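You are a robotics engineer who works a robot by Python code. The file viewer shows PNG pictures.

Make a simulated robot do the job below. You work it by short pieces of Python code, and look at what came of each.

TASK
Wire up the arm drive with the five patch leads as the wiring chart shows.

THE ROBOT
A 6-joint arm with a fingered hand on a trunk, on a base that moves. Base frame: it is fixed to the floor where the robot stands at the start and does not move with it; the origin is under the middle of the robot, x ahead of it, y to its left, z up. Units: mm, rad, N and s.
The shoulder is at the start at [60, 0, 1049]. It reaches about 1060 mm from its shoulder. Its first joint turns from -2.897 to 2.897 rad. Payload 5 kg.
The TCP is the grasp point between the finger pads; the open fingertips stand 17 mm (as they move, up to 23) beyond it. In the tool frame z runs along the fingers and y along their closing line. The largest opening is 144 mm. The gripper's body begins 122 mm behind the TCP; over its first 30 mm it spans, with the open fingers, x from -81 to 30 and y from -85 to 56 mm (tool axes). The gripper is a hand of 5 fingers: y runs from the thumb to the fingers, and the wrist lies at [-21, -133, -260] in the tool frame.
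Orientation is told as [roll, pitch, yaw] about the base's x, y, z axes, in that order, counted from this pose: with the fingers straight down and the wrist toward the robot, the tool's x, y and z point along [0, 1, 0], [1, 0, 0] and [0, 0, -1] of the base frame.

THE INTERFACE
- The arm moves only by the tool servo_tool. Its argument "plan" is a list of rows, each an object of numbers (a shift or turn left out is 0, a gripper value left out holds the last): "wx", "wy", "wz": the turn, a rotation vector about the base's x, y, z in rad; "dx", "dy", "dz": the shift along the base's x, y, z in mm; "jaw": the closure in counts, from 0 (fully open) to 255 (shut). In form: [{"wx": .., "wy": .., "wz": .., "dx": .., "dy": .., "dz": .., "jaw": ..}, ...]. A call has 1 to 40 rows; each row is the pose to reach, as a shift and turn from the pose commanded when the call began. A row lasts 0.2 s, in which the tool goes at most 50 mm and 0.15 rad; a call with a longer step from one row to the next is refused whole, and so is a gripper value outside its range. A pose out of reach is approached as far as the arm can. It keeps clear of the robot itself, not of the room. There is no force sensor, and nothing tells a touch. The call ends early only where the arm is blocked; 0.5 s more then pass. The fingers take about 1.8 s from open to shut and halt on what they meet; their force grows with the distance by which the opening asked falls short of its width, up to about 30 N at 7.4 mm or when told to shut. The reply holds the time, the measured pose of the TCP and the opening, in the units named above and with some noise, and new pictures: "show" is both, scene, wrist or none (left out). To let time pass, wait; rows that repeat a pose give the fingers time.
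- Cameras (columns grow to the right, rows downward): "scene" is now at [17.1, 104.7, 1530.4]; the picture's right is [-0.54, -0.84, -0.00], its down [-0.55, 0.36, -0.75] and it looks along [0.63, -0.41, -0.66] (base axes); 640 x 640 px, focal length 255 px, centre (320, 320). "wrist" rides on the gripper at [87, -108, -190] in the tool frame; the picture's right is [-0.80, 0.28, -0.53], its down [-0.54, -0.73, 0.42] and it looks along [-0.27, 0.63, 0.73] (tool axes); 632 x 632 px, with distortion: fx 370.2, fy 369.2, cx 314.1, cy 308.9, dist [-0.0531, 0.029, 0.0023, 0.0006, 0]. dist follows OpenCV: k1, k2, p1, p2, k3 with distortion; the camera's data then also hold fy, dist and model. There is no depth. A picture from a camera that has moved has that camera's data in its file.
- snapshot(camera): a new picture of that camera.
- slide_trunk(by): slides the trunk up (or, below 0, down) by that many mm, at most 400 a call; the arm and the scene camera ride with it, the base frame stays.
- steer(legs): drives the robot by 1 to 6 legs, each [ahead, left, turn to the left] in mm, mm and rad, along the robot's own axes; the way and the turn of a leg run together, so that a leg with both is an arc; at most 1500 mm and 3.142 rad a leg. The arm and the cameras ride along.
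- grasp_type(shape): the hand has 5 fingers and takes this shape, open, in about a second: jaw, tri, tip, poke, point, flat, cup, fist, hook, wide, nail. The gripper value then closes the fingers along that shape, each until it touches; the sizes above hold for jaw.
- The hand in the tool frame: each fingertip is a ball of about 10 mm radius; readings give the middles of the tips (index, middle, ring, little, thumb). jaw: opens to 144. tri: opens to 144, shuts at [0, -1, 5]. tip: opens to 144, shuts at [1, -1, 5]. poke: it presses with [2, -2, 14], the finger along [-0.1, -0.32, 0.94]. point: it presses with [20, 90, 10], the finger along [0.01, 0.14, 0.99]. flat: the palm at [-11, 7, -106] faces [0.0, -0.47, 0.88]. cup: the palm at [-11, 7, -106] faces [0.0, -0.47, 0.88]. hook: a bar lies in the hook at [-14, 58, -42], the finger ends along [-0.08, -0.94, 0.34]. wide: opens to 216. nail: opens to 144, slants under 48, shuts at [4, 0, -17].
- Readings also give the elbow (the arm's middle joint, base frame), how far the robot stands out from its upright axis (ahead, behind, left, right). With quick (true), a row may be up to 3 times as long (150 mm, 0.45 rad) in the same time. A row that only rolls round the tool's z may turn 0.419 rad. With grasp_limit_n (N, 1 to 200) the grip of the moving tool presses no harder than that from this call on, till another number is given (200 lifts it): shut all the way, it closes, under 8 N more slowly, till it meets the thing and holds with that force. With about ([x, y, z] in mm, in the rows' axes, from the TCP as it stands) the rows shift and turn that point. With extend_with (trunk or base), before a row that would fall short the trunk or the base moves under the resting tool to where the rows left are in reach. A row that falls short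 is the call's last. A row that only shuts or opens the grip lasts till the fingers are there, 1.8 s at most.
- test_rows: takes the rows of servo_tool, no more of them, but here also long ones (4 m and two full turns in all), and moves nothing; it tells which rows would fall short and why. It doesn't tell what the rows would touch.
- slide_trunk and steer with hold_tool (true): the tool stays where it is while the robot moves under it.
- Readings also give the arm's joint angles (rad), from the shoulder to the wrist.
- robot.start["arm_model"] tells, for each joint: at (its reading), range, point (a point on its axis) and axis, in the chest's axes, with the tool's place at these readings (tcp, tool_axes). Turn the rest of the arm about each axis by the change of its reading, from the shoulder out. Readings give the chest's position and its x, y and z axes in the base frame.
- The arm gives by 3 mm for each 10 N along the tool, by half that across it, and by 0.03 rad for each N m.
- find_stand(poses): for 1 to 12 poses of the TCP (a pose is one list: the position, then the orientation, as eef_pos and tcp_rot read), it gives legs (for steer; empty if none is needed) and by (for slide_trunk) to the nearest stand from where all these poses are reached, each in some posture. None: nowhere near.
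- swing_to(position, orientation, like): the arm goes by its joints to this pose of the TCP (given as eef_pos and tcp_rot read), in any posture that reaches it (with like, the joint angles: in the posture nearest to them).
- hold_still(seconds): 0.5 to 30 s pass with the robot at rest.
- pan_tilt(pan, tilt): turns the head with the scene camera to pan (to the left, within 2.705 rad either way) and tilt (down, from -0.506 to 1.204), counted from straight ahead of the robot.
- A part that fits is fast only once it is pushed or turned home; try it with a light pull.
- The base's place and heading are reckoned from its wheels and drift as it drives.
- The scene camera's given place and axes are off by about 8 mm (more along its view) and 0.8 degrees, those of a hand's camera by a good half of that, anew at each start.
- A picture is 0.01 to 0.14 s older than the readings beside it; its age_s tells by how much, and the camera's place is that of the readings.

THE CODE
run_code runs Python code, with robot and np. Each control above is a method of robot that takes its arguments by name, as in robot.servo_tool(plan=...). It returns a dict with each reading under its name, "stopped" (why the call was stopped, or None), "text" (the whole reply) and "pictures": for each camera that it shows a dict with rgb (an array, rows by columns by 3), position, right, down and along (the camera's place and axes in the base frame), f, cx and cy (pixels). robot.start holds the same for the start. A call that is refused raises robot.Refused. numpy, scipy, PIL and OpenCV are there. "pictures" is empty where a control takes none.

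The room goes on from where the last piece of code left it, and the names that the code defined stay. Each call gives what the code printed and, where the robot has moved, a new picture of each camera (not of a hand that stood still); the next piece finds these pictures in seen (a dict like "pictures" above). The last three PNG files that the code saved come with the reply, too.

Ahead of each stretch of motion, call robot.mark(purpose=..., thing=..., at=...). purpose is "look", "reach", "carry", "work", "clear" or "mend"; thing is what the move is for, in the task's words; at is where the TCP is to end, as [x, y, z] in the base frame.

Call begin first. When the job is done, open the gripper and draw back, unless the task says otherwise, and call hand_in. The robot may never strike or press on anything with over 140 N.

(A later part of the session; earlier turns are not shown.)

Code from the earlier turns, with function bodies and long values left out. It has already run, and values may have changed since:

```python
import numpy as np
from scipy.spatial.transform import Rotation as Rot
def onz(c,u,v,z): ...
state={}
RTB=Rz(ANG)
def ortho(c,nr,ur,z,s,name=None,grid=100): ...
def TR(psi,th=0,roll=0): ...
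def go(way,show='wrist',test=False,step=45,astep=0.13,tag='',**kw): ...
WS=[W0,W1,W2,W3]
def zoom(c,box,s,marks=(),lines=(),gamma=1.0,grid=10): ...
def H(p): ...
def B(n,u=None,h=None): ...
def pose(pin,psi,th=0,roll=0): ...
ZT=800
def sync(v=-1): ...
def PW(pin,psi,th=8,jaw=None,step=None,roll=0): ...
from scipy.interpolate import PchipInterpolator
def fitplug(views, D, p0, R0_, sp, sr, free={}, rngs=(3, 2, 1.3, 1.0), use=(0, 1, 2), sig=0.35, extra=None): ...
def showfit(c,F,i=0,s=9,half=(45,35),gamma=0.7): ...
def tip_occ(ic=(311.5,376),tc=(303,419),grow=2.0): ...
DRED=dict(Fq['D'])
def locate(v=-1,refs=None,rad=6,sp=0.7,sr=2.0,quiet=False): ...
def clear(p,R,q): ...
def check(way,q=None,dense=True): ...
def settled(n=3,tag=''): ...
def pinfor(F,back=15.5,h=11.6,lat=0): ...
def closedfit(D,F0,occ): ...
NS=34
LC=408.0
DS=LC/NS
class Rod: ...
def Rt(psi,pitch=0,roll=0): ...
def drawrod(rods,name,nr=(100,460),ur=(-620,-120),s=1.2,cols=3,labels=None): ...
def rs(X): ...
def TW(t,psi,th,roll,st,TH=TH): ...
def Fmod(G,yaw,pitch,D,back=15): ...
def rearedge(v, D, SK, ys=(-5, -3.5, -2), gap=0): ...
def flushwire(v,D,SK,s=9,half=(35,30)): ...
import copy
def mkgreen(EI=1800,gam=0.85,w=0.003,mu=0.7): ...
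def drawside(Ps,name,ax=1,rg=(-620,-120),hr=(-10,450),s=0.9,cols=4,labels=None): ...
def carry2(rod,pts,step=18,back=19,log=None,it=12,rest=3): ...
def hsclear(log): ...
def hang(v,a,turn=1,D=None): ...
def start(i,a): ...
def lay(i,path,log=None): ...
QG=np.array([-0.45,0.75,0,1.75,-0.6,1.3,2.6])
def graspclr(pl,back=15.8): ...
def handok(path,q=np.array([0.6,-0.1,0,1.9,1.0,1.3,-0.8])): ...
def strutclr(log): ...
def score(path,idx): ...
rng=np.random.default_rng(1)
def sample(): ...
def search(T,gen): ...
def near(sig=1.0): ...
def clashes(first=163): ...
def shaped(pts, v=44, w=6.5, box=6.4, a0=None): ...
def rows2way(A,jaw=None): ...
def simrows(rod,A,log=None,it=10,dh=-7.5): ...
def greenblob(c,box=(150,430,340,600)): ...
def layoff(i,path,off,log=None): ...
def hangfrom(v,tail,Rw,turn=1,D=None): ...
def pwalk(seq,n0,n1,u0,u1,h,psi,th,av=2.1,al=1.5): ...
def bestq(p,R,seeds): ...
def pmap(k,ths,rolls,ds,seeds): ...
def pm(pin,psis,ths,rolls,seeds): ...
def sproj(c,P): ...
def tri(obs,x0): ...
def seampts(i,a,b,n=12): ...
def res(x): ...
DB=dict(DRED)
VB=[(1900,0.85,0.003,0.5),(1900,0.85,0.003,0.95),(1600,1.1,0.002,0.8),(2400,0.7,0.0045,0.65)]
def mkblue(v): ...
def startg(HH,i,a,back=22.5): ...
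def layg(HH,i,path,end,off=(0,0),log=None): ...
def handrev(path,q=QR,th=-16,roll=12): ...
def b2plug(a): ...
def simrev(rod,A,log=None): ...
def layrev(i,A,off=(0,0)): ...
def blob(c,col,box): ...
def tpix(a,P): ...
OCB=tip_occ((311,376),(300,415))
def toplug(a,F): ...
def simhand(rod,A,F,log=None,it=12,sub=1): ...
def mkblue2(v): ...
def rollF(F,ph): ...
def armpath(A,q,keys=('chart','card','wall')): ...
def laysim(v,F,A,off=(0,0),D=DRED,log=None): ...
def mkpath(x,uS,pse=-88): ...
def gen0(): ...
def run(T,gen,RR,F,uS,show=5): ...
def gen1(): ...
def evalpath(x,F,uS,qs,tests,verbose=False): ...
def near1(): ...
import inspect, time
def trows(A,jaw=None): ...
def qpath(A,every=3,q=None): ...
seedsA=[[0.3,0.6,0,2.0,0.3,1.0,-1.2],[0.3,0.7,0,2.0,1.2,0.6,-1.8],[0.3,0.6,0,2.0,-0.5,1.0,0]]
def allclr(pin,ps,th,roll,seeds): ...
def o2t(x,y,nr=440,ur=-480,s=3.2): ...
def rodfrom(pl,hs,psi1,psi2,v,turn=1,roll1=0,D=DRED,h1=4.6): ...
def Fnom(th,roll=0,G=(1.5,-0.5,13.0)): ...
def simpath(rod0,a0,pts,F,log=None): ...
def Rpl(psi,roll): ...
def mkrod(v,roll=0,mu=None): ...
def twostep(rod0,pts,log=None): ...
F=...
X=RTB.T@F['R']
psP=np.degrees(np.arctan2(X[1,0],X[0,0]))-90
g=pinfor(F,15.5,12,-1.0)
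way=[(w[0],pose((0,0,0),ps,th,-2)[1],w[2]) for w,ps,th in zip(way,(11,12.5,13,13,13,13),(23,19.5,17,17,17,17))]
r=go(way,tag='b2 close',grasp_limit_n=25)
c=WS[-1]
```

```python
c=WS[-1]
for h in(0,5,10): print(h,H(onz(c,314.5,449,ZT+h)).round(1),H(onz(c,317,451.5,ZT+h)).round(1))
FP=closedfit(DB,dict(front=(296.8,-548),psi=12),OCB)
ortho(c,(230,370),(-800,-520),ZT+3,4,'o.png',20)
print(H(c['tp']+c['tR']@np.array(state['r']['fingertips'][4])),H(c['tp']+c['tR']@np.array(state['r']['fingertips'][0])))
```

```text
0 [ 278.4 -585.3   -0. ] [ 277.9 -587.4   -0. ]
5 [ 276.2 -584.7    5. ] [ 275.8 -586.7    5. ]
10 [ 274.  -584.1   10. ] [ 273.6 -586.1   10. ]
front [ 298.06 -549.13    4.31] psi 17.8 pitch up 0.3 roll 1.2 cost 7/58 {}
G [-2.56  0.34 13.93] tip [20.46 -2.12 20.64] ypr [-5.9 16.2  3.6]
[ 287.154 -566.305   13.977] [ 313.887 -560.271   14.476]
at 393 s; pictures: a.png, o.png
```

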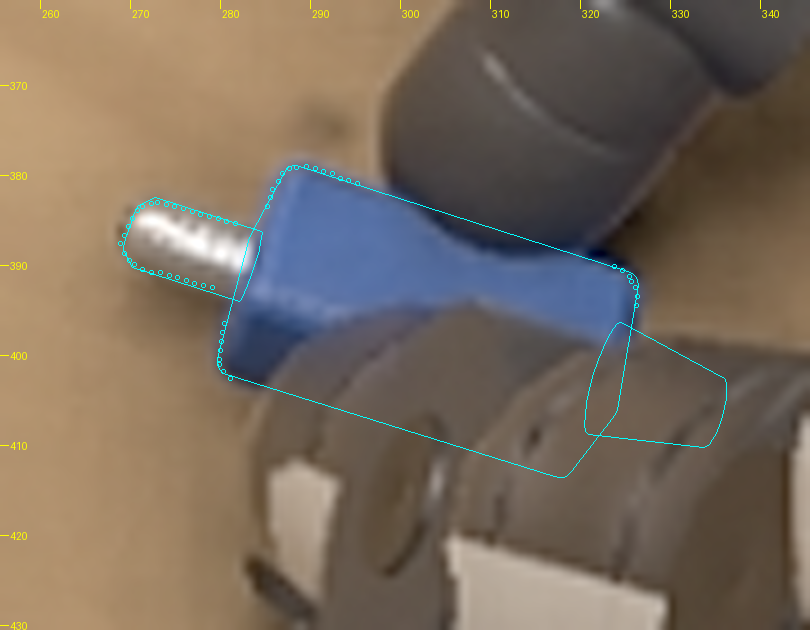

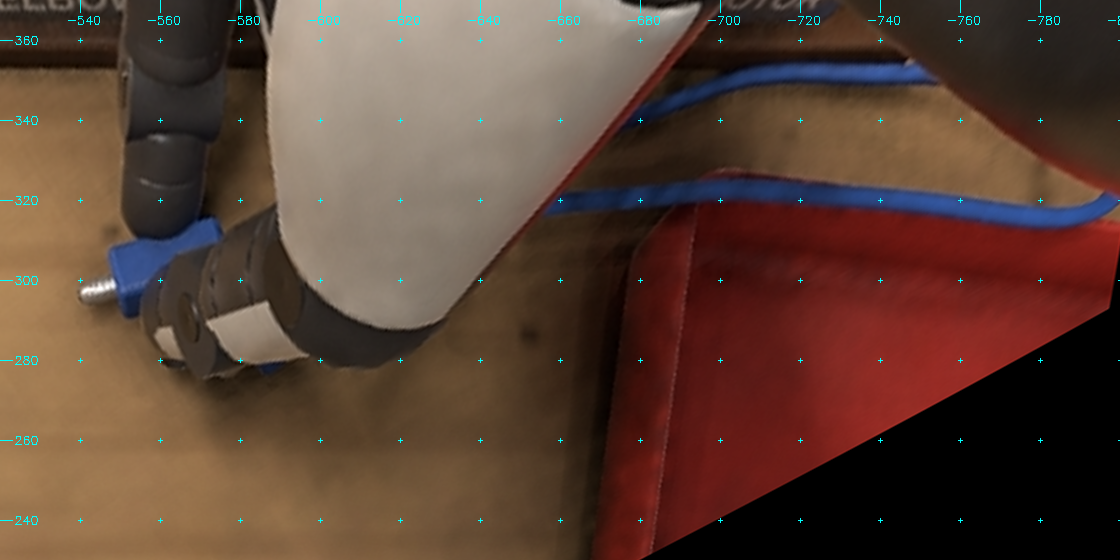

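```python
way=[PW((297.5,-571,13),14,16,255,roll=-2),PW((297.5,-571,13),14,16,216,roll=-2),PW((298,-572,12.4),16,13.5,216,roll=-2),PW((298,-572,11.3),16,13,216,roll=-2)]
check(way,dense=False)
robot.mark(purpose='mend',thing='first blue plug: deeper grip',at=[float(x) for x in way[-1][0]])
r=go(way,tag='b2 reopen');settled();locate(refs=[127,126],sp=1.5,sr=3,rad=6);print(r['fingertips'])
c=WS[-1];zoom(c,(250,330,400,480),6).save('a.png');print([H(c['tp']+c['tR']@np.array(r['fingertips'][k])).round(1) for k in(0,4)])
```

```text
[ 297. -571.   13.] [ 0.72  0.68  0.    2.13  1.24  0.81 -2.41] err 0 {'chart': '20(16)', 'units': '4(8)', 'tray': '29(6)'}
[ 297. -571.   13.] [ 0.72  0.68  0.    2.13  1.24  0.81 -2.41] err 0 {'chart': '20(16)', 'units': '4(8)', 'tray': '29(6)'}
[ 298. -572.   12.] [ 0.71  0.66  0.    2.14  1.25  0.79 -2.45] err 0 {'chart': '16(16)', 'units': '2(8)', 'tray': '33(6)'}
[ 298. -572.   11.] [ 0.71  0.66  0.    2.14  1.27  0.78 -2.46] err 0 {'chart': '14(16)', 'units': '2(8)', 'tray': '33(6)'}
t 394.9 T [ 298.4 -572.    18.8] err [-0.6  2.   2.8] [ 1. -4. -1.] w 23.2 q [0.695, 0.654, 0.0, 2.147, 1.279, 0.782, -2.459]
W 128
settled after 1 d 0.0065
locate 128 specks 8 obs 117 med 0.48 dp [ 0.453  0.546 -0.007  2.767  1.717 -0.184] sd [0.095 0.09  0.134 0.768 0.924 0.553]
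pin [ 296.85 -570.24   13.85] psi 15.42 th 13.35 roll 1.98
[[1.0, 21.4, 5.9], [-12.5, -7.4, -67.9], [-36.9, -10.1, -79.1], [-52.3, -12.2, -88.1], [1.0, -22.2, 4.2]]
[array([ 318.4, -564.1,   13.8]), array([ 276.4, -576.1,   13.9])]
at 395 s; pictures: scene, wrist, a.png
```

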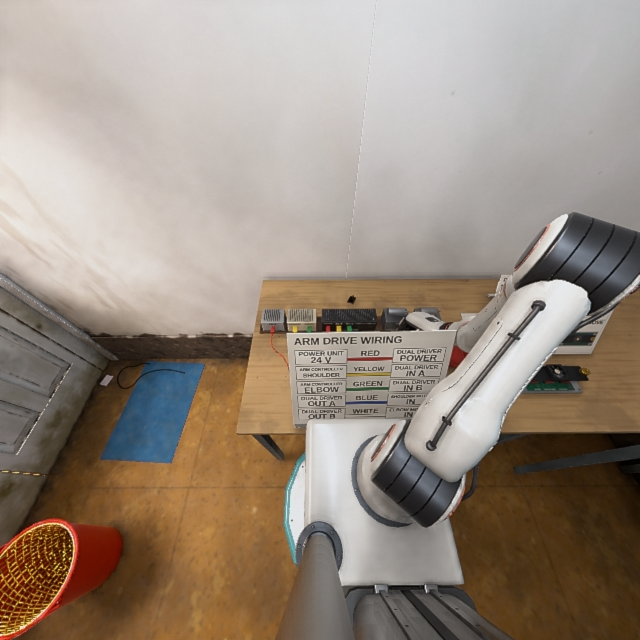

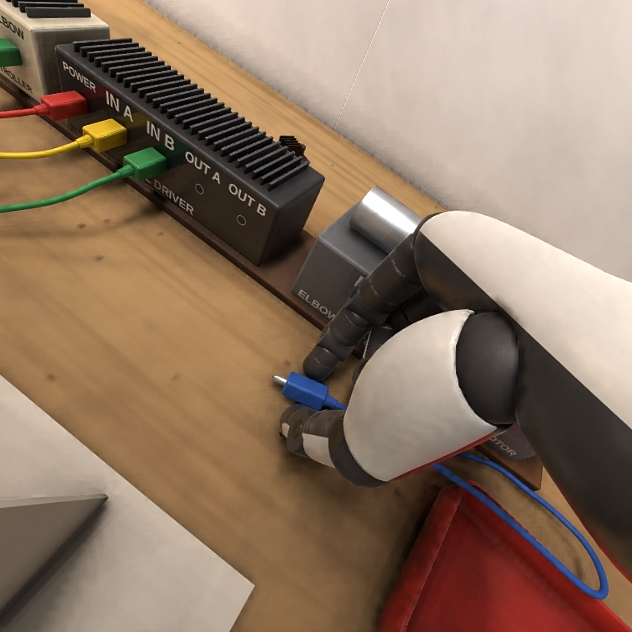

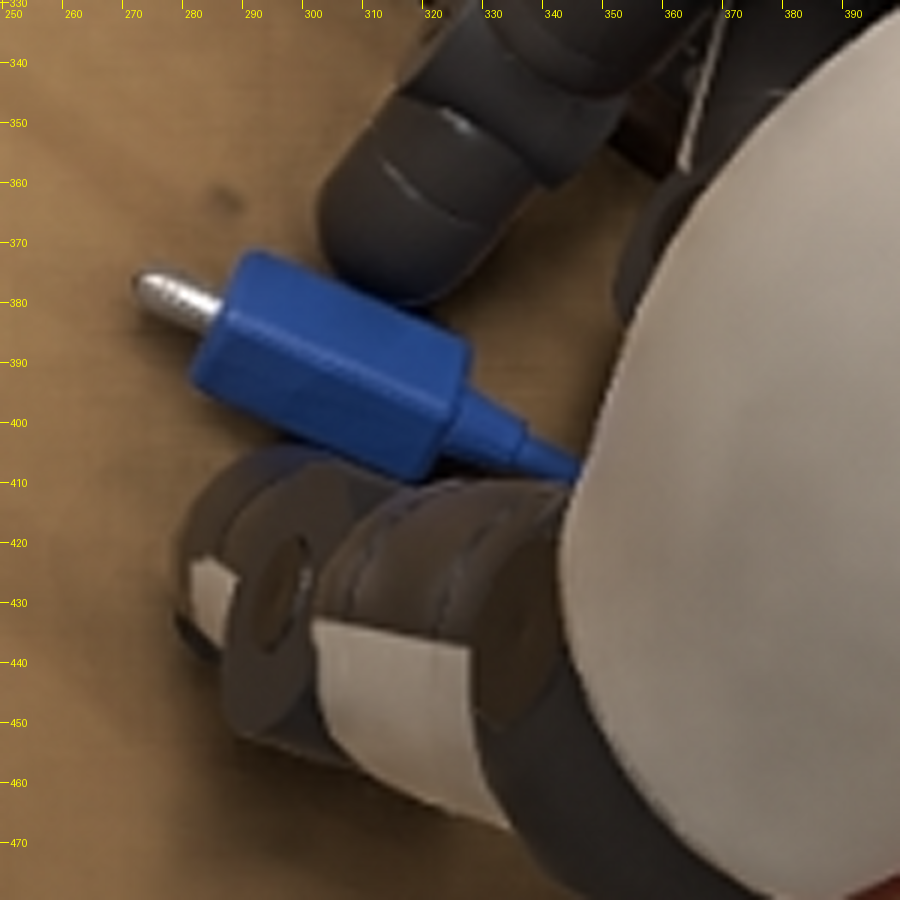

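```python
def fitedge(v,front,psi,roll,occ,D=DB,hc=6.3):
    F=fitplug([(WS[v],occ)],D,B(front[0],front[1],hc),Rpl(psi,roll),[4,4,0.5],[15,3,10],rngs=(5,4,3,2,1.3,1.0))
    X=RTB.T@F['R'];F['psi']=np.degrees(np.arctan2(X[1,0],X[0,0]))-90;F['front']=H(F['p']);print(F['front'].round(1),'psi %.1f pitch %.1f roll %.1f'%(F['psi'],np.degrees(np.arcsin(X[2,0])),np.degrees(np.arctan2(X[2,1],X[2,2]))),'%.0f'%F['cost'],F['n']);showfit(WS[v],F).save('a.png');return F
F=fitedge(128,(297,-555),10,20,tip_occ((316,366),(298,424),1.5));print(pinfor(F,15.5,12,-0.7))
```

```text
[ 297.8 -555.2    6.3] psi 16.4 pitch 0.6 roll 15.9 12 93
[ 301.543 -570.31    12.   ]
at 395 s; pictures: a.png
```

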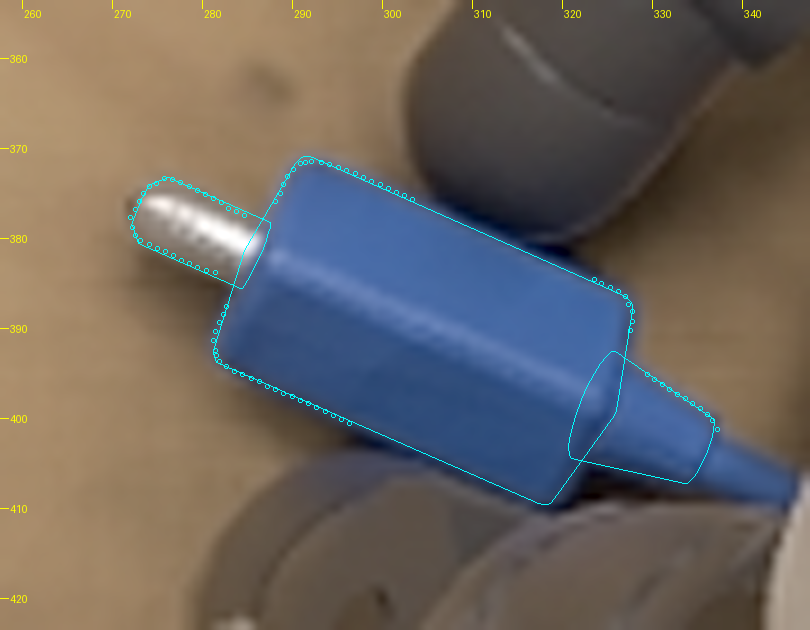

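```python
way=[PW((302.3,-572,11.8),14,13.5,216,roll=-2.5),PW((302,-572,9.9),13.5,13.5,216,roll=-3),PW((302,-572,9.9),13.5,13.5,216,roll=-3),PW((301.3,-572,9.9),13.5,13.5,255,roll=-3),PW((301.3,-572,9.9),13.5,13.5,255,roll=-3)]
check(way[:2],dense=False)
r=go(way,tag='b2 close2',grasp_limit_n=25);settled();locate(refs=[128,127],sp=1.5,sr=3,rad=6);print(r['fingertips'])
c=WS[-1];print([H(c['tp']+c['tR']@np.array(r['fingertips'][k])).round(1) for k in(0,4)]);FP=closedfit(DB,dict(front=(296,-555),psi=16),OCB)
```

```text
[ 302. -572.   12.] [ 0.71  0.66  0.    2.15  1.32  0.78 -2.47] err 0 {'chart': '12(16)', 'units': '2(8)', 'tray': '32(6)'}
[ 302. -572.   10.] [ 0.71  0.67  0.    2.15  1.34  0.79 -2.5 ] err 0 {'chart': '12(16)', 'units': '3(8)', 'tray': '30(6)'}
t 397.5 T [ 301.7 -573.1   17.4] err [-0.7  1.   2.8] [-6.  3. -1.] w 6.4 q [0.698, 0.651, 0.0, 2.164, 1.351, 0.775, -2.485]
W 129
settled after 1 d 0.0082
locate 129 specks 8 obs 158 med 0.44 dp [ 0.079 -0.242 -0.912  5.11   5.097  3.612] sd [0.109 0.08  0.147 0.798 0.757 0.546]
pin [ 299.88 -571.61   13.26] psi 12.93 th 13.64 roll 2.53
[[2.0, 9.0, 5.2], [-11.3, -5.8, -74.1], [-34.9, -10.1, -83.7], [-50.9, -9.3, -93.4], [1.7, -18.3, 3.3]]
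[array([ 309.4, -568.4,   13.7]), array([ 282.9, -575.2,   14.3])]
front [ 294.3  -555.85    4.31] psi 17.4 pitch up 0.4 roll 2.4 cost 8/64 {}
G [ 0.49 -2.14 14.14] tip [23.89 -4.02 19.57] ypr [-4.5 13.1  5. ]
at 398 s; pictures: scene, wrist, a.png
```

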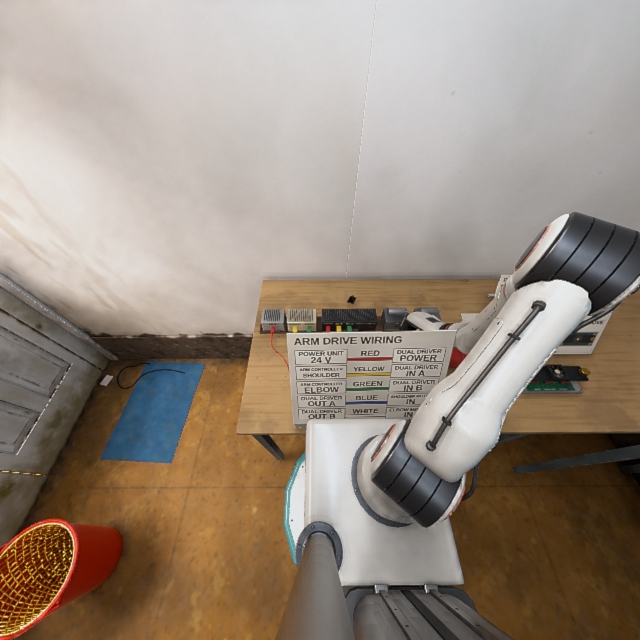

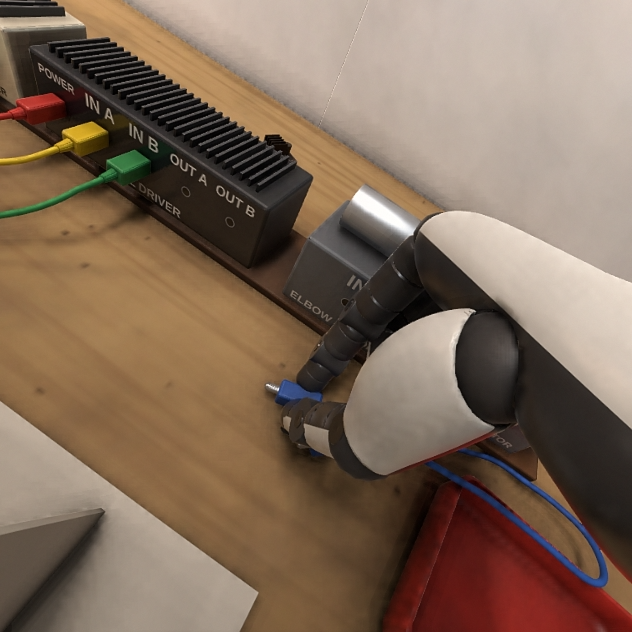

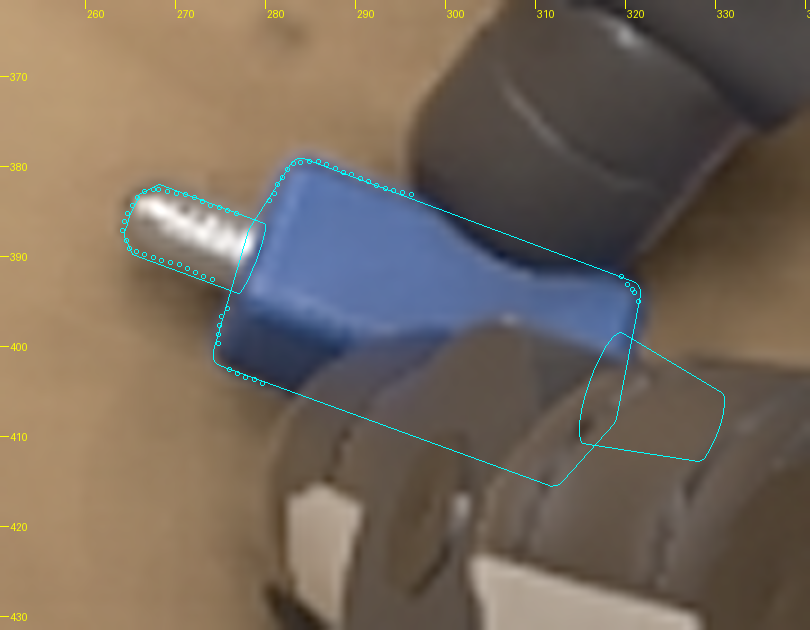

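```python
c=WS[129]
near=[(432,466),(462,487),(500,512),(540,545),(575,573),(596,584),(604,574),(598,553),(575,522),(545,494),(505,467),(465,452)]
hh=[20,28,31,31,31,26,19,12,5,1,1,1]
pp=np.array([H(onz(c,*uv,ZT+h)) for uv,h in zip(near,hh)]);print(pp.round())
print(H(onz(c,314,457,ZT+0)),H(onz(c,314,457,ZT+10)))
print(QG)
```

```text
[[ 305. -660.   20.]
 [ 300. -678.   28.]
 [ 299. -702.   31.]
 [ 297. -730.   31.]
 [ 295. -753.   31.]
 [ 301. -772.   26.]
 [ 314. -787.   19.]
 [ 330. -791.   12.]
 [ 346. -781.    5.]
 [ 354. -759.    1.]
 [ 353. -724.    1.]
 [ 343. -691.    1.]]
[ 273.828 -597.151   -0.   ] [ 269.414 -595.424   10.   ]
[-0.45  0.75  0.    1.75 -0.6   1.3   2.6 ]
at 398 s; pictures: none, as the robot has not moved
```

```python
FPr=dict(p=FP['p'],R=FP['R']);aP=[299.9,-571.6,13.3,12.9,13.6,-2.5];tail,Rw=toplug(aP,FPr);print(tail)
pl3=np.array([tail[:2],(308,-612),(308,-635),(305,-660),(302,-680),(300,-702),(298,-730),(297,-753),(302,-772),(314,-787),(330,-791),(346,-781),(352,-759),(351,-724),(341,-691),(322,-660),(305,-636),(294.5,-624)])
h3=np.array([tail[2],8,15,24,31,31,31,31,29,20,12,5,1,1,1,1,2,4.5]);print(np.linalg.norm(np.diff(np.c_[pl3,h3],axis=0),axis=1).sum())
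def mkrod(v,roll=0,mu=None,ps2=24):
    P3=np.c_[pl3,h3];Ls=np.r_[0,np.cumsum(np.linalg.norm(np.diff(P3,axis=0),axis=1))];X=PchipInterpolator(Ls/Ls[-1],P3)(np.linspace(0,1,NS+1));d=np.diff(X,axis=0);d/=np.linalg.norm(d,axis=1)[:,None]
    F=rollF(FPr,roll);rod=Rod(*toplug(aP,F),1,*v[:3],DRED,mu or v[3]);R=[]
    for x in d:
        y=np.cross([0,0,1],x);y/=np.linalg.norm(y);R.append(np.c_[x,y,np.cross(x,y)])
    R.append(Rt(ps2));rod.R=np.array(R);rod.terms(rod.R,False);rod.anch=(rod.P.copy(),np.full(len(rod.P),0.08));rod.solve(15);rod.solve(15);return rod,F
rods0=[mkrod(VB[0],-90),mkrod(VB[1],0),mkrod(VB[2],-90),mkrod(VB[3],90)]
for r_,F in rods0: print(r_.plug(),np.degrees(Rot.from_matrix(r_.R0.T@r_.R[0]).as_rotvec()).round(1))
drawrod([r_.P for r_,F in rods0],'a.png',nr=(150,450),ur=(-830,-380),s=1.0,cols=2)
```

```text
[ 305.371 -591.877    4.119]
420.0186944829738
[ 278.  -588.     4.6   33.8    0.7    1. ] [-2.9 -4.6  5. ]
[ 278.2 -588.5    4.5   31.7    0.6    1.4] [-0.7 -5.3 -4.9]
[ 278.4 -588.4    4.5   31.1    0.4    0.8] [-2.7 -5.4  5. ]
[ 277.6 -588.3    4.7   35.1    0.9    2.6] [ 1.4  3.5 -5.3]
at 398 s; pictures: a.png
```

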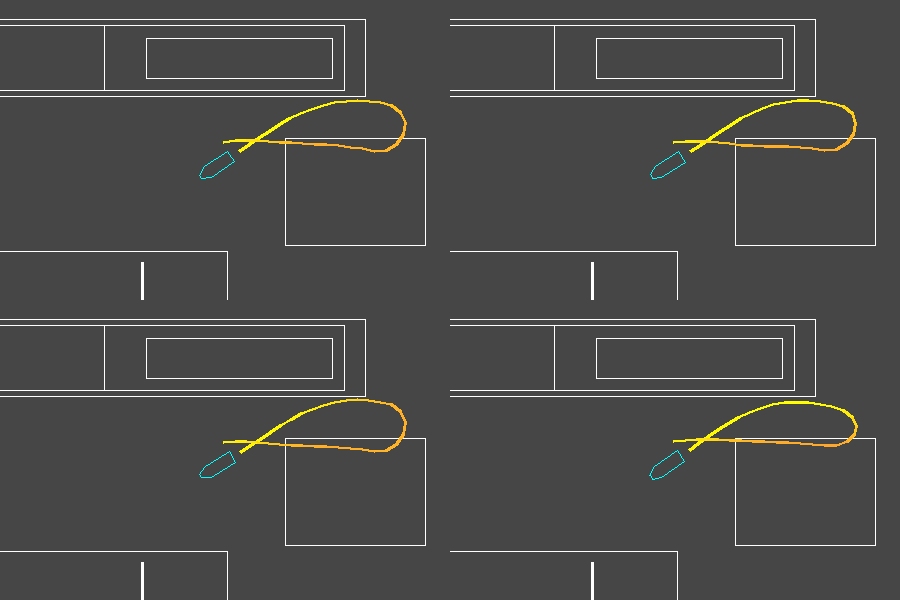

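```python
rods0=[mkrod(VB[0],0),mkrod(VB[1],15),mkrod(VB[2],-15),mkrod(VB[3],0)]
def path2(x): return [(303,-569,50,12,14,1),tuple(x[0:6]),tuple(x[6:12]),tuple(x[12:18]),(320,-420,60,-90,11,0),(326,-418,48,-90,12,0)]
qP=np.array(state['r']['joint angles'])
def armok(A,q,minq6=0.28):
    m=99;mu=99;q6=9;dq=0
    for i,a in enumerate(A):
        q1,e,o=clear(*pose(a[:3],*a[3:6]),q);dq=max(dq,np.abs(q1-q).max());q=q1
        if e>1 or q[5]<minq6 or q[3]>2.53 or dq>0.75: return None
        m=min(m,o['chart'][0]+(8 if i<3 else 0));mu=min(mu,o['units'][0]+(8 if i<3 else 0));q6=min(q6,q[5])
        if m<14 or mu<8: return None
    return m,mu,q6,dq,q
def ev2(x,verbose=False):
    A=shaped(path2(x),v=32,w=8,box=2.0,a0=aP);ao=armok(A,qP)
    if ao is None: return None
    out=[]
    for r0,F in rods0:
        log=[];r_=copy.deepcopy(r0);simhand(r_,np.r_[[aP],A[1::2],[A[-1]+[18,0,0,0,0,0]]],F,log,it=9);pl=r_.plug();tq=max(l[3] for l in log)
        g=graspclr(pl) if -200<(pl[3]+270)%360-270<-60 else -20
        s_=min(g,20)-max(0,10-strutclr([l[:3] for l in log]))*2-max(0,tq-50)*0.3-max(0,r_.P[:NS,1].max()+345)*0.3
        out.append((s_,pl,tq,r_.P.copy()))
        if s_<-8: break
    return out,ao,len(A)
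def gen2():
    U=rng.uniform;h=U(90,280)
    return np.round([U(305,350),U(-600,-540),U(0.6,1)*h+20,U(-5,12),U(14,30),U(5,18),U(320,400),U(-600,-420),h+U(0,30),U(-60,-25),U(8,30),U(5,20),U(315,380),U(-480,-340),h*U(0.5,1)+20,U(-130,-80),U(8,18),U(0,15)])
def run2(T,gen,RR,ev,nt=4,show=6):
    t=time.time();k=0;ka=0
    while time.time()-t<T:
        x=gen();k+=1;o=ev(x)
        if o: ka+=1;RR.append((np.mean([a[0] for a in o[0]]) if len(o[0])==nt else -50+len(o[0])+o[0][-1][0]*0.01,x,o))
    RR.sort(key=lambda z:-z[0]);print(k,ka,len(RR))
    for s_,x,o in RR[:show]: print('%.1f'%s_,x.astype(int).tolist(),np.round(o[1][:4],1),o[2],[(round(a[0]),a[1][[0,1,3]].astype(int).tolist(),round(a[2])) for a in o[0]])
R2=[];run2(150,gen2,R2,ev2)
```

```text
52 28 28
10.6 [339, -545, 162, 6, 22, 9, 378, -504, 241, -39, 23, 19, 340, -394, 230, -89, 11, 3] [20.2 15.5  0.4  0.7] 26 [(16, [284, -559, -150], 64), (6, [319, -554, -132], 64), (16, [259, -564, -171], 45), (5, [251, -559, -177], 80)]
8.4 [333, -563, 275, 1, 23, 18, 367, -555, 280, -27, 19, 14, 335, -422, 244, -93, 14, 8] [18.3 15.4  0.5  0.5] 29 [(9, [257, -549, -168], 57), (10, [260, -549, -169], 56), (15, [269, -549, -158], 43), (0, [319, -548, -128], 85)]
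5.2 [323, -576, 216, -3, 26, 12, 400, -430, 284, -26, 25, 19, 327, -346, 175, -119, 9, 14] [17.7 15.4  0.6  0.5] 31 [(7, [307, -551, -144], 65), (11, [263, -566, -181], 65), (13, [267, -554, -169], 49), (-9, [312, -560, -145], 89)]
4.9 [329, -555, 161, 1, 27, 11, 339, -460, 203, -46, 13, 17, 343, -376, 172, -108, 17, 5] [20.2 15.5  0.5  0.5] 26 [(15, [286, -538, -157], 59), (8, [280, -561, -180], 54), (16, [269, -557, -190], 47), (-19, [306, -584, -175], 80)]
4.8 [309, -553, 202, 7, 23, 9, 387, -567, 228, -29, 25, 18, 361, -474, 200, -124, 11, 2] [14.9 15.3  0.4  0.7] 31 [(2, [278, -555, -158], 53), (0, [261, -575, -162], 52), (7, [268, -557, -161], 41), (11, [256, -574, -171], 71)]
3.6 [312, -558, 154, 10, 19, 6, 392, -463, 161, -58, 14, 17, 346, -477, 129, -117, 12, 5] [14.6 15.4  0.4  0.5] 27 [(-6, [302, -591, -148], 48), (8, [299, -592, -123], 46), (7, [290, -583, -109], 36), (4, [320, -593, -118], 62)]
at 398 s; pictures: none, as the robot has not moved
```

```python
def near2():
    R2.sort(key=lambda z:-z[0]);b=R2[rng.integers(0,5)][1];return np.round(b+rng.normal(size=18)*[8,12,15,3,4,3, 10,20,15,6,4,2, 10,20,15,8,3,3]+[0,0,-4,0,1,0,0,0,-5,0,1,0,0,0,-5,0,0,0])
run2(240,near2,R2,ev2,show=8)
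out=[];lab=[]
for s_,x,o in R2[:3]:
    for a in o[0]: out.append(a[3]);lab.append('%.0f %s'%(a[0],a[1].round()))
drawrod(out,'a.png',nr=(110,400),ur=(-700,-260),s=0.72,cols=4,labels=lab)
```

```text
47 36 64
15.1 [329, -561, 181, 5, 32, 14, 390, -458, 238, -47, 24, 18, 346, -373, 201, -95, 12, -2] [20.1 15.6  0.4  0.7] 26 [(15, [299, -556, -142], 63), (17, [270, -574, -161], 60), (20, [274, -572, -160], 43), (9, [252, -562, -192], 74)]
14.0 [343, -578, 270, 5, 27, 17, 356, -580, 319, -27, 20, 16, 353, -430, 242, -105, 13, 13] [19.6 15.5  0.7  0.4] 31 [(14, [285, -544, -153], 57), (14, [260, -554, -172], 57), (17, [276, -556, -159], 44), (10, [270, -558, -164], 76)]
12.8 [340, -546, 168, 4, 27, 8, 382, -492, 244, -44, 22, 18, 342, -390, 192, -106, 13, 0] [20.2 15.5  0.5  0.6] 27 [(12, [271, -553, -184], 63), (16, [261, -567, -184], 56), (20, [259, -572, -167], 43), (4, [261, -555, -169], 81)]
12.2 [341, -567, 271, 1, 28, 15, 365, -591, 299, -26, 19, 14, 343, -429, 243, -105, 10, 11] [18.6 15.5  0.7  0.5] 30 [(14, [282, -545, -156], 58), (10, [275, -552, -159], 59), (16, [269, -555, -161], 46), (8, [267, -556, -162], 79)]
11.6 [316, -545, 148, 5, 23, 8, 382, -485, 229, -37, 22, 21, 338, -399, 229, -89, 9, 4] [18.4 15.5  0.5  0.6] 25 [(10, [243, -558, -169], 69), (10, [278, -576, -178], 53), (20, [263, -565, -165], 51), (6, [275, -580, -179], 75)]
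10.6 [339, -545, 162, 6, 22, 9, 378, -504, 241, -39, 23, 19, 340, -394, 230, -89, 11, 3] [20.2 15.5  0.4  0.7] 26 [(16, [284, -559, -150], 64), (6, [319, -554, -132], 64), (16, [259, -564, -171], 45), (5, [251, -559, -177], 80)]
10.4 [336, -550, 142, 12, 17, 13, 365, -514, 249, -39, 25, 23, 347, -369, 228, -88, 11, 8] [20.2 15.8  0.5  0.7] 26 [(13, [305, -552, -138], 63), (15, [254, -559, -169], 65), (16, [261, -566, -169], 44), (-3, [311, -557, -141], 88)]
10.3 [336, -551, 265, 0, 38, 18, 361, -596, 305, -27, 22, 13, 342, -424, 235, -116, 10, 8] [19.8 15.5  0.6  0.5] 32 [(10, [292, -566, -154], 60), (5, [260, -558, -165], 59), (16, [271, -555, -159], 46), (10, [275, -570, -161], 82)]
at 398 s; pictures: a.png
```

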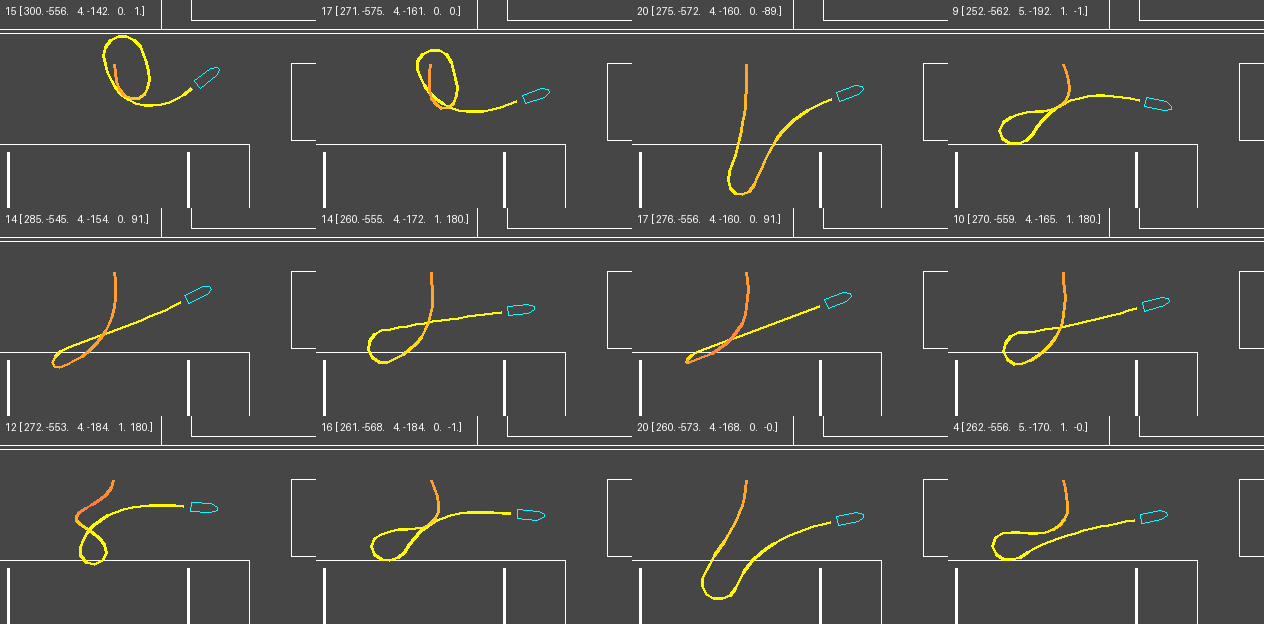

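```python
R3=[]
x0=np.array([312,-558,154,10,19,6,392,-463,161,-58,14,17,346,-477,129,-117,12,5.]);o=ev2(x0);R3.append((np.mean([a[0] for a in o[0]]),x0,o))
def near3():
    R3.sort(key=lambda z:-z[0]);b=R3[rng.integers(0,min(3,len(R3)))][1];x=np.round(b+rng.normal(size=18)*[8,12,12,3,4,3, 12,20,12,7,4,2, 10,20,12,8,3,3]);x[[2,8,14]]=np.minimum(x[[2,8,14]],185);return x
run2(270,near3,R3,ev2,show=8)
out=[];lab=[]
for s_,x,o in R3[:3]:
    for a in o[0]: out.append(a[3]);lab.append('%.0f %s'%(a[0],a[1].round()))
drawrod(out,'a.png',nr=(110,400),ur=(-700,-260),s=0.72,cols=4,labels=lab)
```

```text
125 56 57
3.6 [312, -558, 154, 10, 19, 6, 392, -463, 161, -58, 14, 17, 346, -477, 129, -117, 12, 5] [14.6 15.4  0.4  0.5] 27 [(-6, [302, -591, -148], 48), (8, [299, -592, -123], 46), (7, [290, -583, -109], 36), (4, [320, -593, -118], 62)]
3.5 [320, -580, 157, 14, 18, 5, 380, -461, 157, -52, 9, 18, 340, -506, 116, -132, 5, 3] [14.6 15.5  0.4  0.5] 31 [(3, [319, -588, -115], 48), (9, [306, -598, -122], 49), (6, [293, -588, -110], 37), (-4, [318, -601, -128], 66)]
3.5 [329, -581, 137, 14, 23, 7, 386, -486, 174, -60, 10, 17, 336, -465, 134, -112, 9, 0] [19.9 15.6  0.4  0.5] 26 [(4, [326, -575, -103], 52), (7, [304, -594, -121], 46), (3, [297, -582, -111], 38), (0, [317, -590, -118], 68)]
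2.7 [314, -562, 144, 17, 28, 6, 378, -502, 173, -48, 10, 17, 350, -464, 116, -121, 10, 1] [17.3 15.5  0.5  0.5] 29 [(0, [318, -579, -129], 47), (4, [311, -603, -124], 52), (5, [292, -579, -103], 39), (2, [324, -584, -114], 66)]
2.4 [307, -562, 143, 19, 28, 8, 367, -468, 185, -46, 9, 14, 361, -483, 128, -108, 13, 6] [18.7 15.6  0.4  0.6] 26 [(6, [334, -552, -98], 48), (6, [313, -595, -105], 45), (5, [298, -588, -109], 37), (-8, [307, -593, -144], 60)]
2.3 [324, -591, 154, 11, 22, 3, 402, -489, 185, -68, 9, 15, 350, -421, 132, -107, 9, 5] [14.9 15.4  0.4  0.6] 25 [(13, [275, -570, -182], 51), (0, [288, -576, -182], 53), (9, [285, -572, -169], 41), (-13, [313, -585, -156], 73)]
2.2 [308, -548, 150, 12, 20, 8, 404, -474, 141, -61, 15, 18, 350, -497, 124, -120, 7, 0] [15.8 15.5  0.3  0.5] 28 [(-1, [331, -579, -117], 52), (4, [313, -603, -122], 55), (6, [294, -585, -117], 41), (-1, [323, -587, -108], 74)]
1.7 [304, -564, 135, 17, 27, 4, 361, -507, 185, -44, 7, 19, 363, -482, 115, -117, 9, 0] [14.1 15.3  0.5  0.5] 28 [(7, [330, -564, -112], 48), (5, [306, -597, -122], 49), (6, [294, -586, -118], 37), (-11, [333, -585, -122], 64)]
at 398 s; pictures: a.png
```

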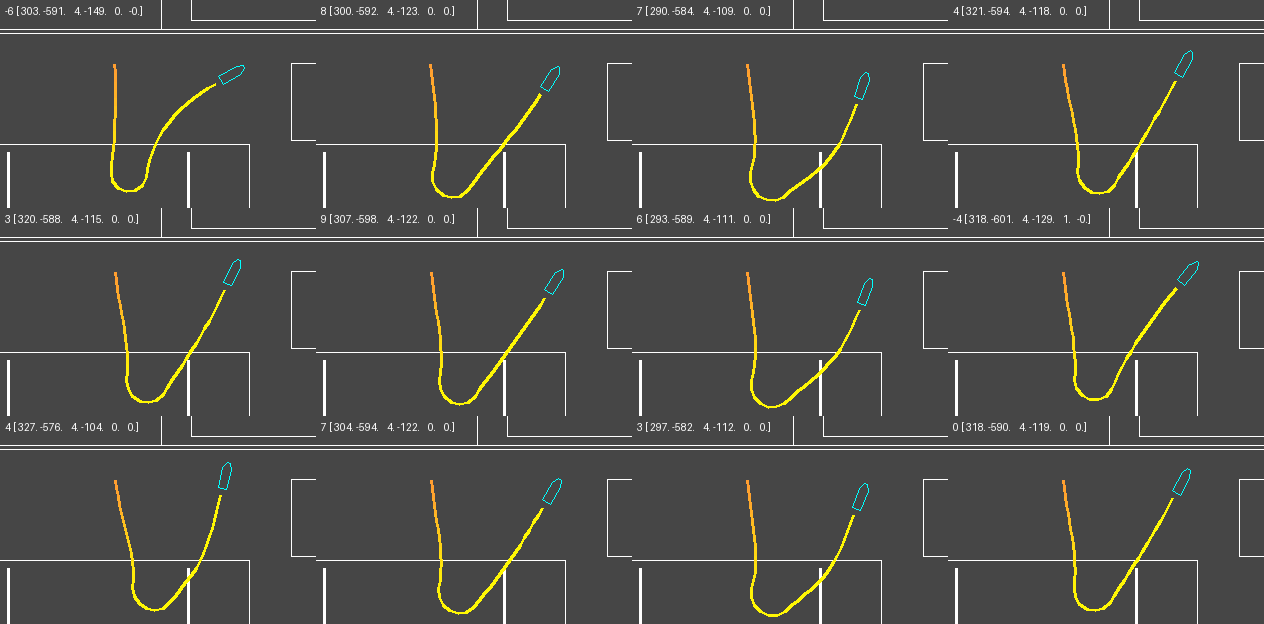

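```python
def simhand2(rod,A,F,log=None,it=9):
    A=np.array(A,float)
    for k in range(1,len(A)):
        ns=int(max(np.linalg.norm(A[k,:3]-A[k-1,:3])/20,np.abs(A[k,3:]-A[k-1,3:]).max()/10))+1
        for s_ in np.linspace(0,1,ns+1)[1:]:
            a=A[k-1]*(1-s_)+A[k]*s_;rod.hold(*toplug(a,F));rod.solve(it)
        if log is not None:
            e=Rot.from_matrix(rod.R0.T@rod.R[0]).as_rotvec();M=rod.R0@(rod.EI/DS*2*e*[rod.gam,1,1]);Wt=rod.w*LC+1-rod.Nn.sum()
            Rh=RTB.T@TR(*a[3:6]);xp=-rod.R0[:,0];M=M+np.cross(-22*xp,[0,0,-max(Wt,0)])
            log.append((a,rod.P.copy(),rod.plug(),M@Rh[:,1]))
    rod.solve(it);rod.solve(it);return rod
def ev2(x,verbose=False):
    A=shaped(path2(x),v=32,w=8,box=2.0,a0=aP);ao=armok(A,qP)
    if ao is None: return None
    out=[]
    for r0,F in rods0:
        log=[];r_=copy.deepcopy(r0);simhand2(r_,np.r_[[aP],A[1::2],[A[-1]+[18,0,0,0,0,0]]],F,log,it=9);pl=r_.plug();tq=max(abs(l[3]) for l in log)
        if verbose: print([round(l[3]) for l in log])
        g=graspclr(pl) if -200<(pl[3]+270)%360-270<-60 else -20
        s_=min(g,20)-max(0,8-strutclr([l[:3] for l in log]))*2-max(0,tq-55)*0.4-max(0,r_.P[:NS,1].max()+345)*0.3-max(0,r_.P[:NS,0].max()-330)*0.4
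        out.append((s_,pl,tq,r_.P.copy()))
        if s_<-10: break
    return out,ao,len(A)
for x in[R2[0][1],R2[1][1],R3[0][1]]:
    o=ev2(x,True);print([(round(a[0]),round(a[2])) for a in o[0]])
```

```text
[10, 36, 36, 32, 32, 28, 37, 41, 58, 77, 68, 9, -3, 1]
[9, 40, 38, 22, 23, 29, 34, 44, 36, 101, 70, 11, -6, -7]
[7, 30, 26, 19, 21, 22, 25, 28, 35, 43, 43, 18, 15, 20]
[12, 46, 52, 43, 43, 43, 50, 62, 76, 73, 61, 38, 15, 20]
[(2, 77), (2, 101), (20, 43), (7, 76)]
[8, 43, 51, 50, 60, 70, 67, 62, 55, 57, 78, 77, 75, 16, 3, 3]
[8, 46, 40, 46, 57, 67, 66, 61, 57, 61, 49, 78, 76, 24, 10, 10]
[6, 31, 36, 36, 46, 49, 48, 47, 45, 46, 58, 57, 56, 9, -7, -6]
[10, 59, 71, 67, 79, 94, 94, 89, 79, 81, 96, 106, 101, 34, 14, 15]
[(7, 78), (7, 78), (16, 58), (-3, 106)]
[11, 43, 46, 37, 31, 25, 20, 21, 32, 31, 49, 27, 24, 21]
[9, 46, 50, 34, 31, 21, 17, 18, 28, 33, 49, 26, 24, 30]
[8, 32, 37, 18, 16, 12, 11, 14, 22, 17, 14, 27, 17, 15]
[12, 61, 63, 36, 42, 37, 34, 33, 45, 60, 51, 42, 31, 39]
[(-2, 49), (12, 50), (11, 37), (8, 63)]
at 398 s; pictures: none, as the robot has not moved
```

```python
def path2(x): return [(303,-568,50,9,22,1),tuple(x[0:6]),tuple(x[6:12]),tuple(x[12:18]),(320,-420,60,-90,11,0),(326,-418,48,-90,12,0)]
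def gen4():
    U=rng.uniform;h=U(150,260)
    return np.round([U(320,350),U(-580,-540),U(120,170),U(0,12),U(26,42),U(7,14),U(380,440),U(-520,-430),h,U(-60,-25),U(15,35),U(14,24),U(350,410),U(-440,-360),h*U(0.7,1),U(-125,-85),U(14,35),U(0,15)])
R4=[];run2(280,gen4,R4,ev2,show=8)
```

```text
132 52 52
13.7 [325, -574, 159, 0, 31, 13, 383, -435, 227, -35, 19, 16, 358, -377, 221, -86, 18, 13] [24.1 14.   0.4  0.5] 25 [(10, [299, -551, -143], 54), (19, [252, -574, -181], 52), (17, [260, -569, -171], 53), (10, [261, -567, -178], 74)]
12.4 [336, -580, 121, 3, 31, 11, 436, -476, 243, -47, 19, 16, 403, -382, 222, -92, 35, 2] [24.  11.2  0.5  0.7] 25 [(9, [263, -538, -168], 50), (18, [269, -571, -170], 46), (12, [275, -563, -168], 66), (11, [267, -568, -178], 70)]
11.5 [322, -571, 127, 9, 38, 13, 389, -445, 212, -39, 19, 18, 351, -363, 178, -111, 26, 13] [23.4 13.2  0.4  0.5] 26 [(9, [251, -559, -169], 48), (14, [265, -565, -192], 45), (14, [274, -571, -180], 38), (9, [272, -568, -181], 60)]
10.4 [344, -577, 159, 8, 39, 9, 394, -443, 257, -27, 35, 22, 376, -397, 229, -88, 17, 14] [23.6 14.4  0.4  0.7] 27 [(3, [304, -558, -144], 53), (17, [266, -561, -183], 53), (17, [265, -566, -174], 48), (5, [254, -562, -178], 81)]
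9.5 [341, -556, 138, 5, 27, 12, 394, -473, 205, -42, 17, 18, 404, -366, 160, -109, 27, 6] [24.7 14.2  0.4  0.6] 26 [(6, [281, -562, -185], 57), (13, [271, -570, -173], 65), (12, [277, -568, -178], 45), (7, [268, -579, -168], 87)]
9.5 [350, -576, 151, 6, 32, 8, 382, -460, 232, -45, 23, 22, 352, -438, 205, -114, 23, 8] [24.  14.2  0.4  0.6] 28 [(7, [279, -560, -187], 49), (17, [265, -578, -174], 63), (19, [258, -575, -176], 50), (-5, [277, -560, -186], 90)]
8.5 [330, -574, 150, 3, 35, 12, 432, -488, 218, -48, 18, 15, 359, -398, 178, -102, 20, 2] [23.9 14.2  0.4  0.5] 25 [(3, [270, -564, -191], 84), (17, [268, -569, -185], 60), (20, [267, -573, -158], 39), (-6, [288, -579, -189], 64)]
8.2 [349, -557, 163, 0, 38, 11, 414, -514, 155, -27, 16, 15, 387, -370, 130, -117, 17, 11] [24.2 14.2  0.3  0.6] 27 [(-5, [301, -596, -171], 52), (14, [267, -570, -184], 69), (20, [276, -566, -164], 53), (4, [253, -596, -173], 96)]
at 398 s; pictures: none, as the robot has not moved
```

```python
def near4():
    R4.sort(key=lambda z:-z[0]);b=R4[rng.integers(0,min(4,len(R4)))][1];return np.round(b+rng.normal(size=18)*[6,10,10,3,3,2, 10,15,10,5,3,2, 10,15,12,6,3,3])
run2(280,near4,R4,ev2,show=8)
out=[];lab=[]
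for s_,x,o in R4[:4]:
    for a in o[0]: out.append(a[3]);lab.append('%.0f %s'%(a[0],a[1].round()))
drawrod(out,'a.png',nr=(110,400),ur=(-700,-260),s=0.72,cols=4,labels=lab)
```

```text
90 51 103
13.7 [325, -574, 159, 0, 31, 13, 383, -435, 227, -35, 19, 16, 358, -377, 221, -86, 18, 13] [24.1 14.   0.4  0.5] 25 [(10, [299, -551, -143], 54), (19, [252, -574, -181], 52), (17, [260, -569, -171], 53), (10, [261, -567, -178], 74)]
12.9 [337, -574, 170, 5, 44, 9, 390, -478, 220, -22, 30, 17, 379, -439, 252, -103, 19, 9] [23.5 14.2  0.3  0.7] 29 [(9, [282, -566, -148], 61), (16, [265, -564, -164], 52), (18, [260, -574, -161], 56), (8, [267, -565, -172], 76)]
12.4 [336, -580, 121, 3, 31, 11, 436, -476, 243, -47, 19, 16, 403, -382, 222, -92, 35, 2] [24.  11.2  0.5  0.7] 25 [(9, [263, -538, -168], 50), (18, [269, -571, -170], 46), (12, [275, -563, -168], 66), (11, [267, -568, -178], 70)]
11.5 [322, -571, 127, 9, 38, 13, 389, -445, 212, -39, 19, 18, 351, -363, 178, -111, 26, 13] [23.4 13.2  0.4  0.5] 26 [(9, [251, -559, -169], 48), (14, [265, -565, -192], 45), (14, [274, -571, -180], 38), (9, [272, -568, -181], 60)]
10.8 [345, -582, 169, 6, 42, 8, 392, -465, 237, -23, 33, 20, 379, -422, 233, -88, 17, 11] [23.6 14.2  0.4  0.7] 27 [(11, [250, -564, -177], 44), (14, [270, -571, -190], 48), (20, [261, -574, -165], 53), (-2, [303, -580, -143], 68)]
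10.4 [344, -577, 159, 8, 39, 9, 394, -443, 257, -27, 35, 22, 376, -397, 229, -88, 17, 14] [23.6 14.4  0.4  0.7] 27 [(3, [304, -558, -144], 53), (17, [266, -561, -183], 53), (17, [265, -566, -174], 48), (5, [254, -562, -178], 81)]
9.5 [341, -556, 138, 5, 27, 12, 394, -473, 205, -42, 17, 18, 404, -366, 160, -109, 27, 6] [24.7 14.2  0.4  0.6] 26 [(6, [281, -562, -185], 57), (13, [271, -570, -173], 65), (12, [277, -568, -178], 45), (7, [268, -579, -168], 87)]
9.5 [350, -576, 151, 6, 32, 8, 382, -460, 232, -45, 23, 22, 352, -438, 205, -114, 23, 8] [24.  14.2  0.4  0.6] 28 [(7, [279, -560, -187], 49), (17, [265, -578, -174], 63), (19, [258, -575, -176], 50), (-5, [277, -560, -186], 90)]
at 398 s; pictures: a.png
```

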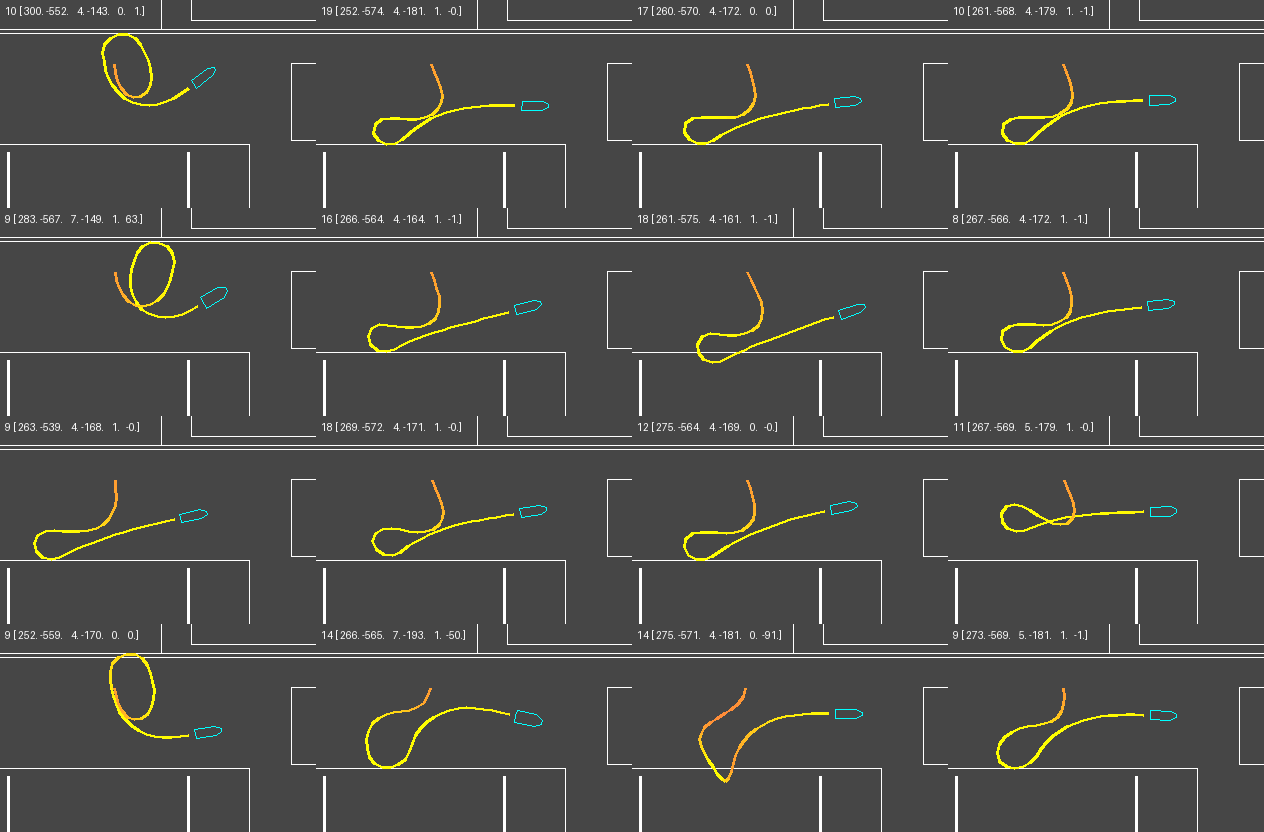

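```python
for x in[np.array([332,-577,135,2,31,12, 410,-460,238,-42,20,16, 385,-380,222,-90,28,6.]),np.array([334,-578,128,3,31,12, 422,-468,240,-45,20,16, 394,-385,222,-91,31,4.])]:
    o=ev2(x);print(np.round(o[1][:4],1),o[2],[(round(a[0]),a[1][[0,1,3]].astype(int).tolist(),round(a[2]),round(a[3][:NS,0].max())) for a in o[0]])
xP=np.array([336,-580,121,3,31,11, 436,-476,243,-47,19,16, 403,-382,222,-92,35,2.])
A=shaped(path2(xP),v=30,w=7,box=2.0);qpath(A,2);print(trows(A))
```

```text
[24.2 14.2  0.4  0.6] 24 [(7, [291, -577, -150], 49, 358), (13, [271, -560, -167], 60, 311), (11, [268, -563, -171], 68, 311), (-18, [304, -601, -161], 96, 311)]
[24.  14.3  0.4  0.6] 25 [(-2, [316, -560, -137], 42, 352), (-25, [324, -585, -157], 84, 311)]
0 [ 301 -571   17   13   15   -2] [ 0.71  0.66  0.    2.15  1.3   0.79 -2.43] e0 {'chart': 15, 'units': 4, 'tray': 33}
2 [ 307 -570   63    8   24    3] [ 0.72  0.61  0.    2.06  0.97  0.89 -1.99] e0 {'chart': 22, 'units': 12}
4 [ 332 -578  115    3   30   10] [ 0.7   0.6   0.    1.88  0.66  1.06 -1.61] e0 {'units': 13}
6 [ 363 -569  159   -5   29   13] [ 0.64  0.51  0.    1.87  0.64  1.   -1.35] e0 {'units': 40}
8 [ 397 -541  200  -19   25   15] [ 0.51  0.36  0.    1.94  0.62  0.78 -0.92] e0 {}
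10 [ 425 -506  231  -34   21   16] [ 0.35  0.25  0.    1.97  0.35  0.59 -0.23] e0 {}
12 [ 435 -474  243  -48   19   16] [ 0.21  0.19  0.    2.01 -0.05  0.52  0.49] e0 {}
14 [ 432 -442  241  -63   22   13] [ 0.06  0.11  0.    2.14 -0.59  0.45  1.41] e0 {}
16 [ 423 -410  236  -79   29    8] [-0.17  0.1   0.    2.24 -1.24  0.66  2.37] e0 {}
18 [ 411 -387  228  -90   34    4] [-0.36  0.17  0.    2.24 -1.43  0.96  2.74] e0 {}
20 [ 394 -385  212  -92   33    2] [-0.41  0.21  0.    2.25 -1.44  1.05  2.8 ] e0 {}
22 [ 362 -398  167  -91   25    1] [-0.38  0.26  0.    2.26 -1.36  1.02  2.68] e0 {}
24 [ 331 -414  105  -90   15    0] [-0.34  0.38  0.    2.25 -1.28  0.98  2.57] e0 {'chart': 38, 'units': 36}
26 [ 324 -419   55  -90   12    0] [-0.32  0.5   0.    2.22 -1.3   0.93  2.63] e0 {'chart': 26, 'units': 26}
27 [ 326 -418   48  -90   12    0] [-0.32  0.53  0.    2.22 -1.32  0.92  2.66] e0 {'chart': 25, 'units': 23}
(31, 'every row is in reach\nfingertips at the last pose, as now bent (base frame): [[872.0, -181.0, 847.0], [844.0, -160.0, 929.0], [821.0, -151.0, 934.0], [803.0, -149.0, 938.0], [877.0, -153.0, 849.0]]')
at 398 s; pictures: scene, wrist
```

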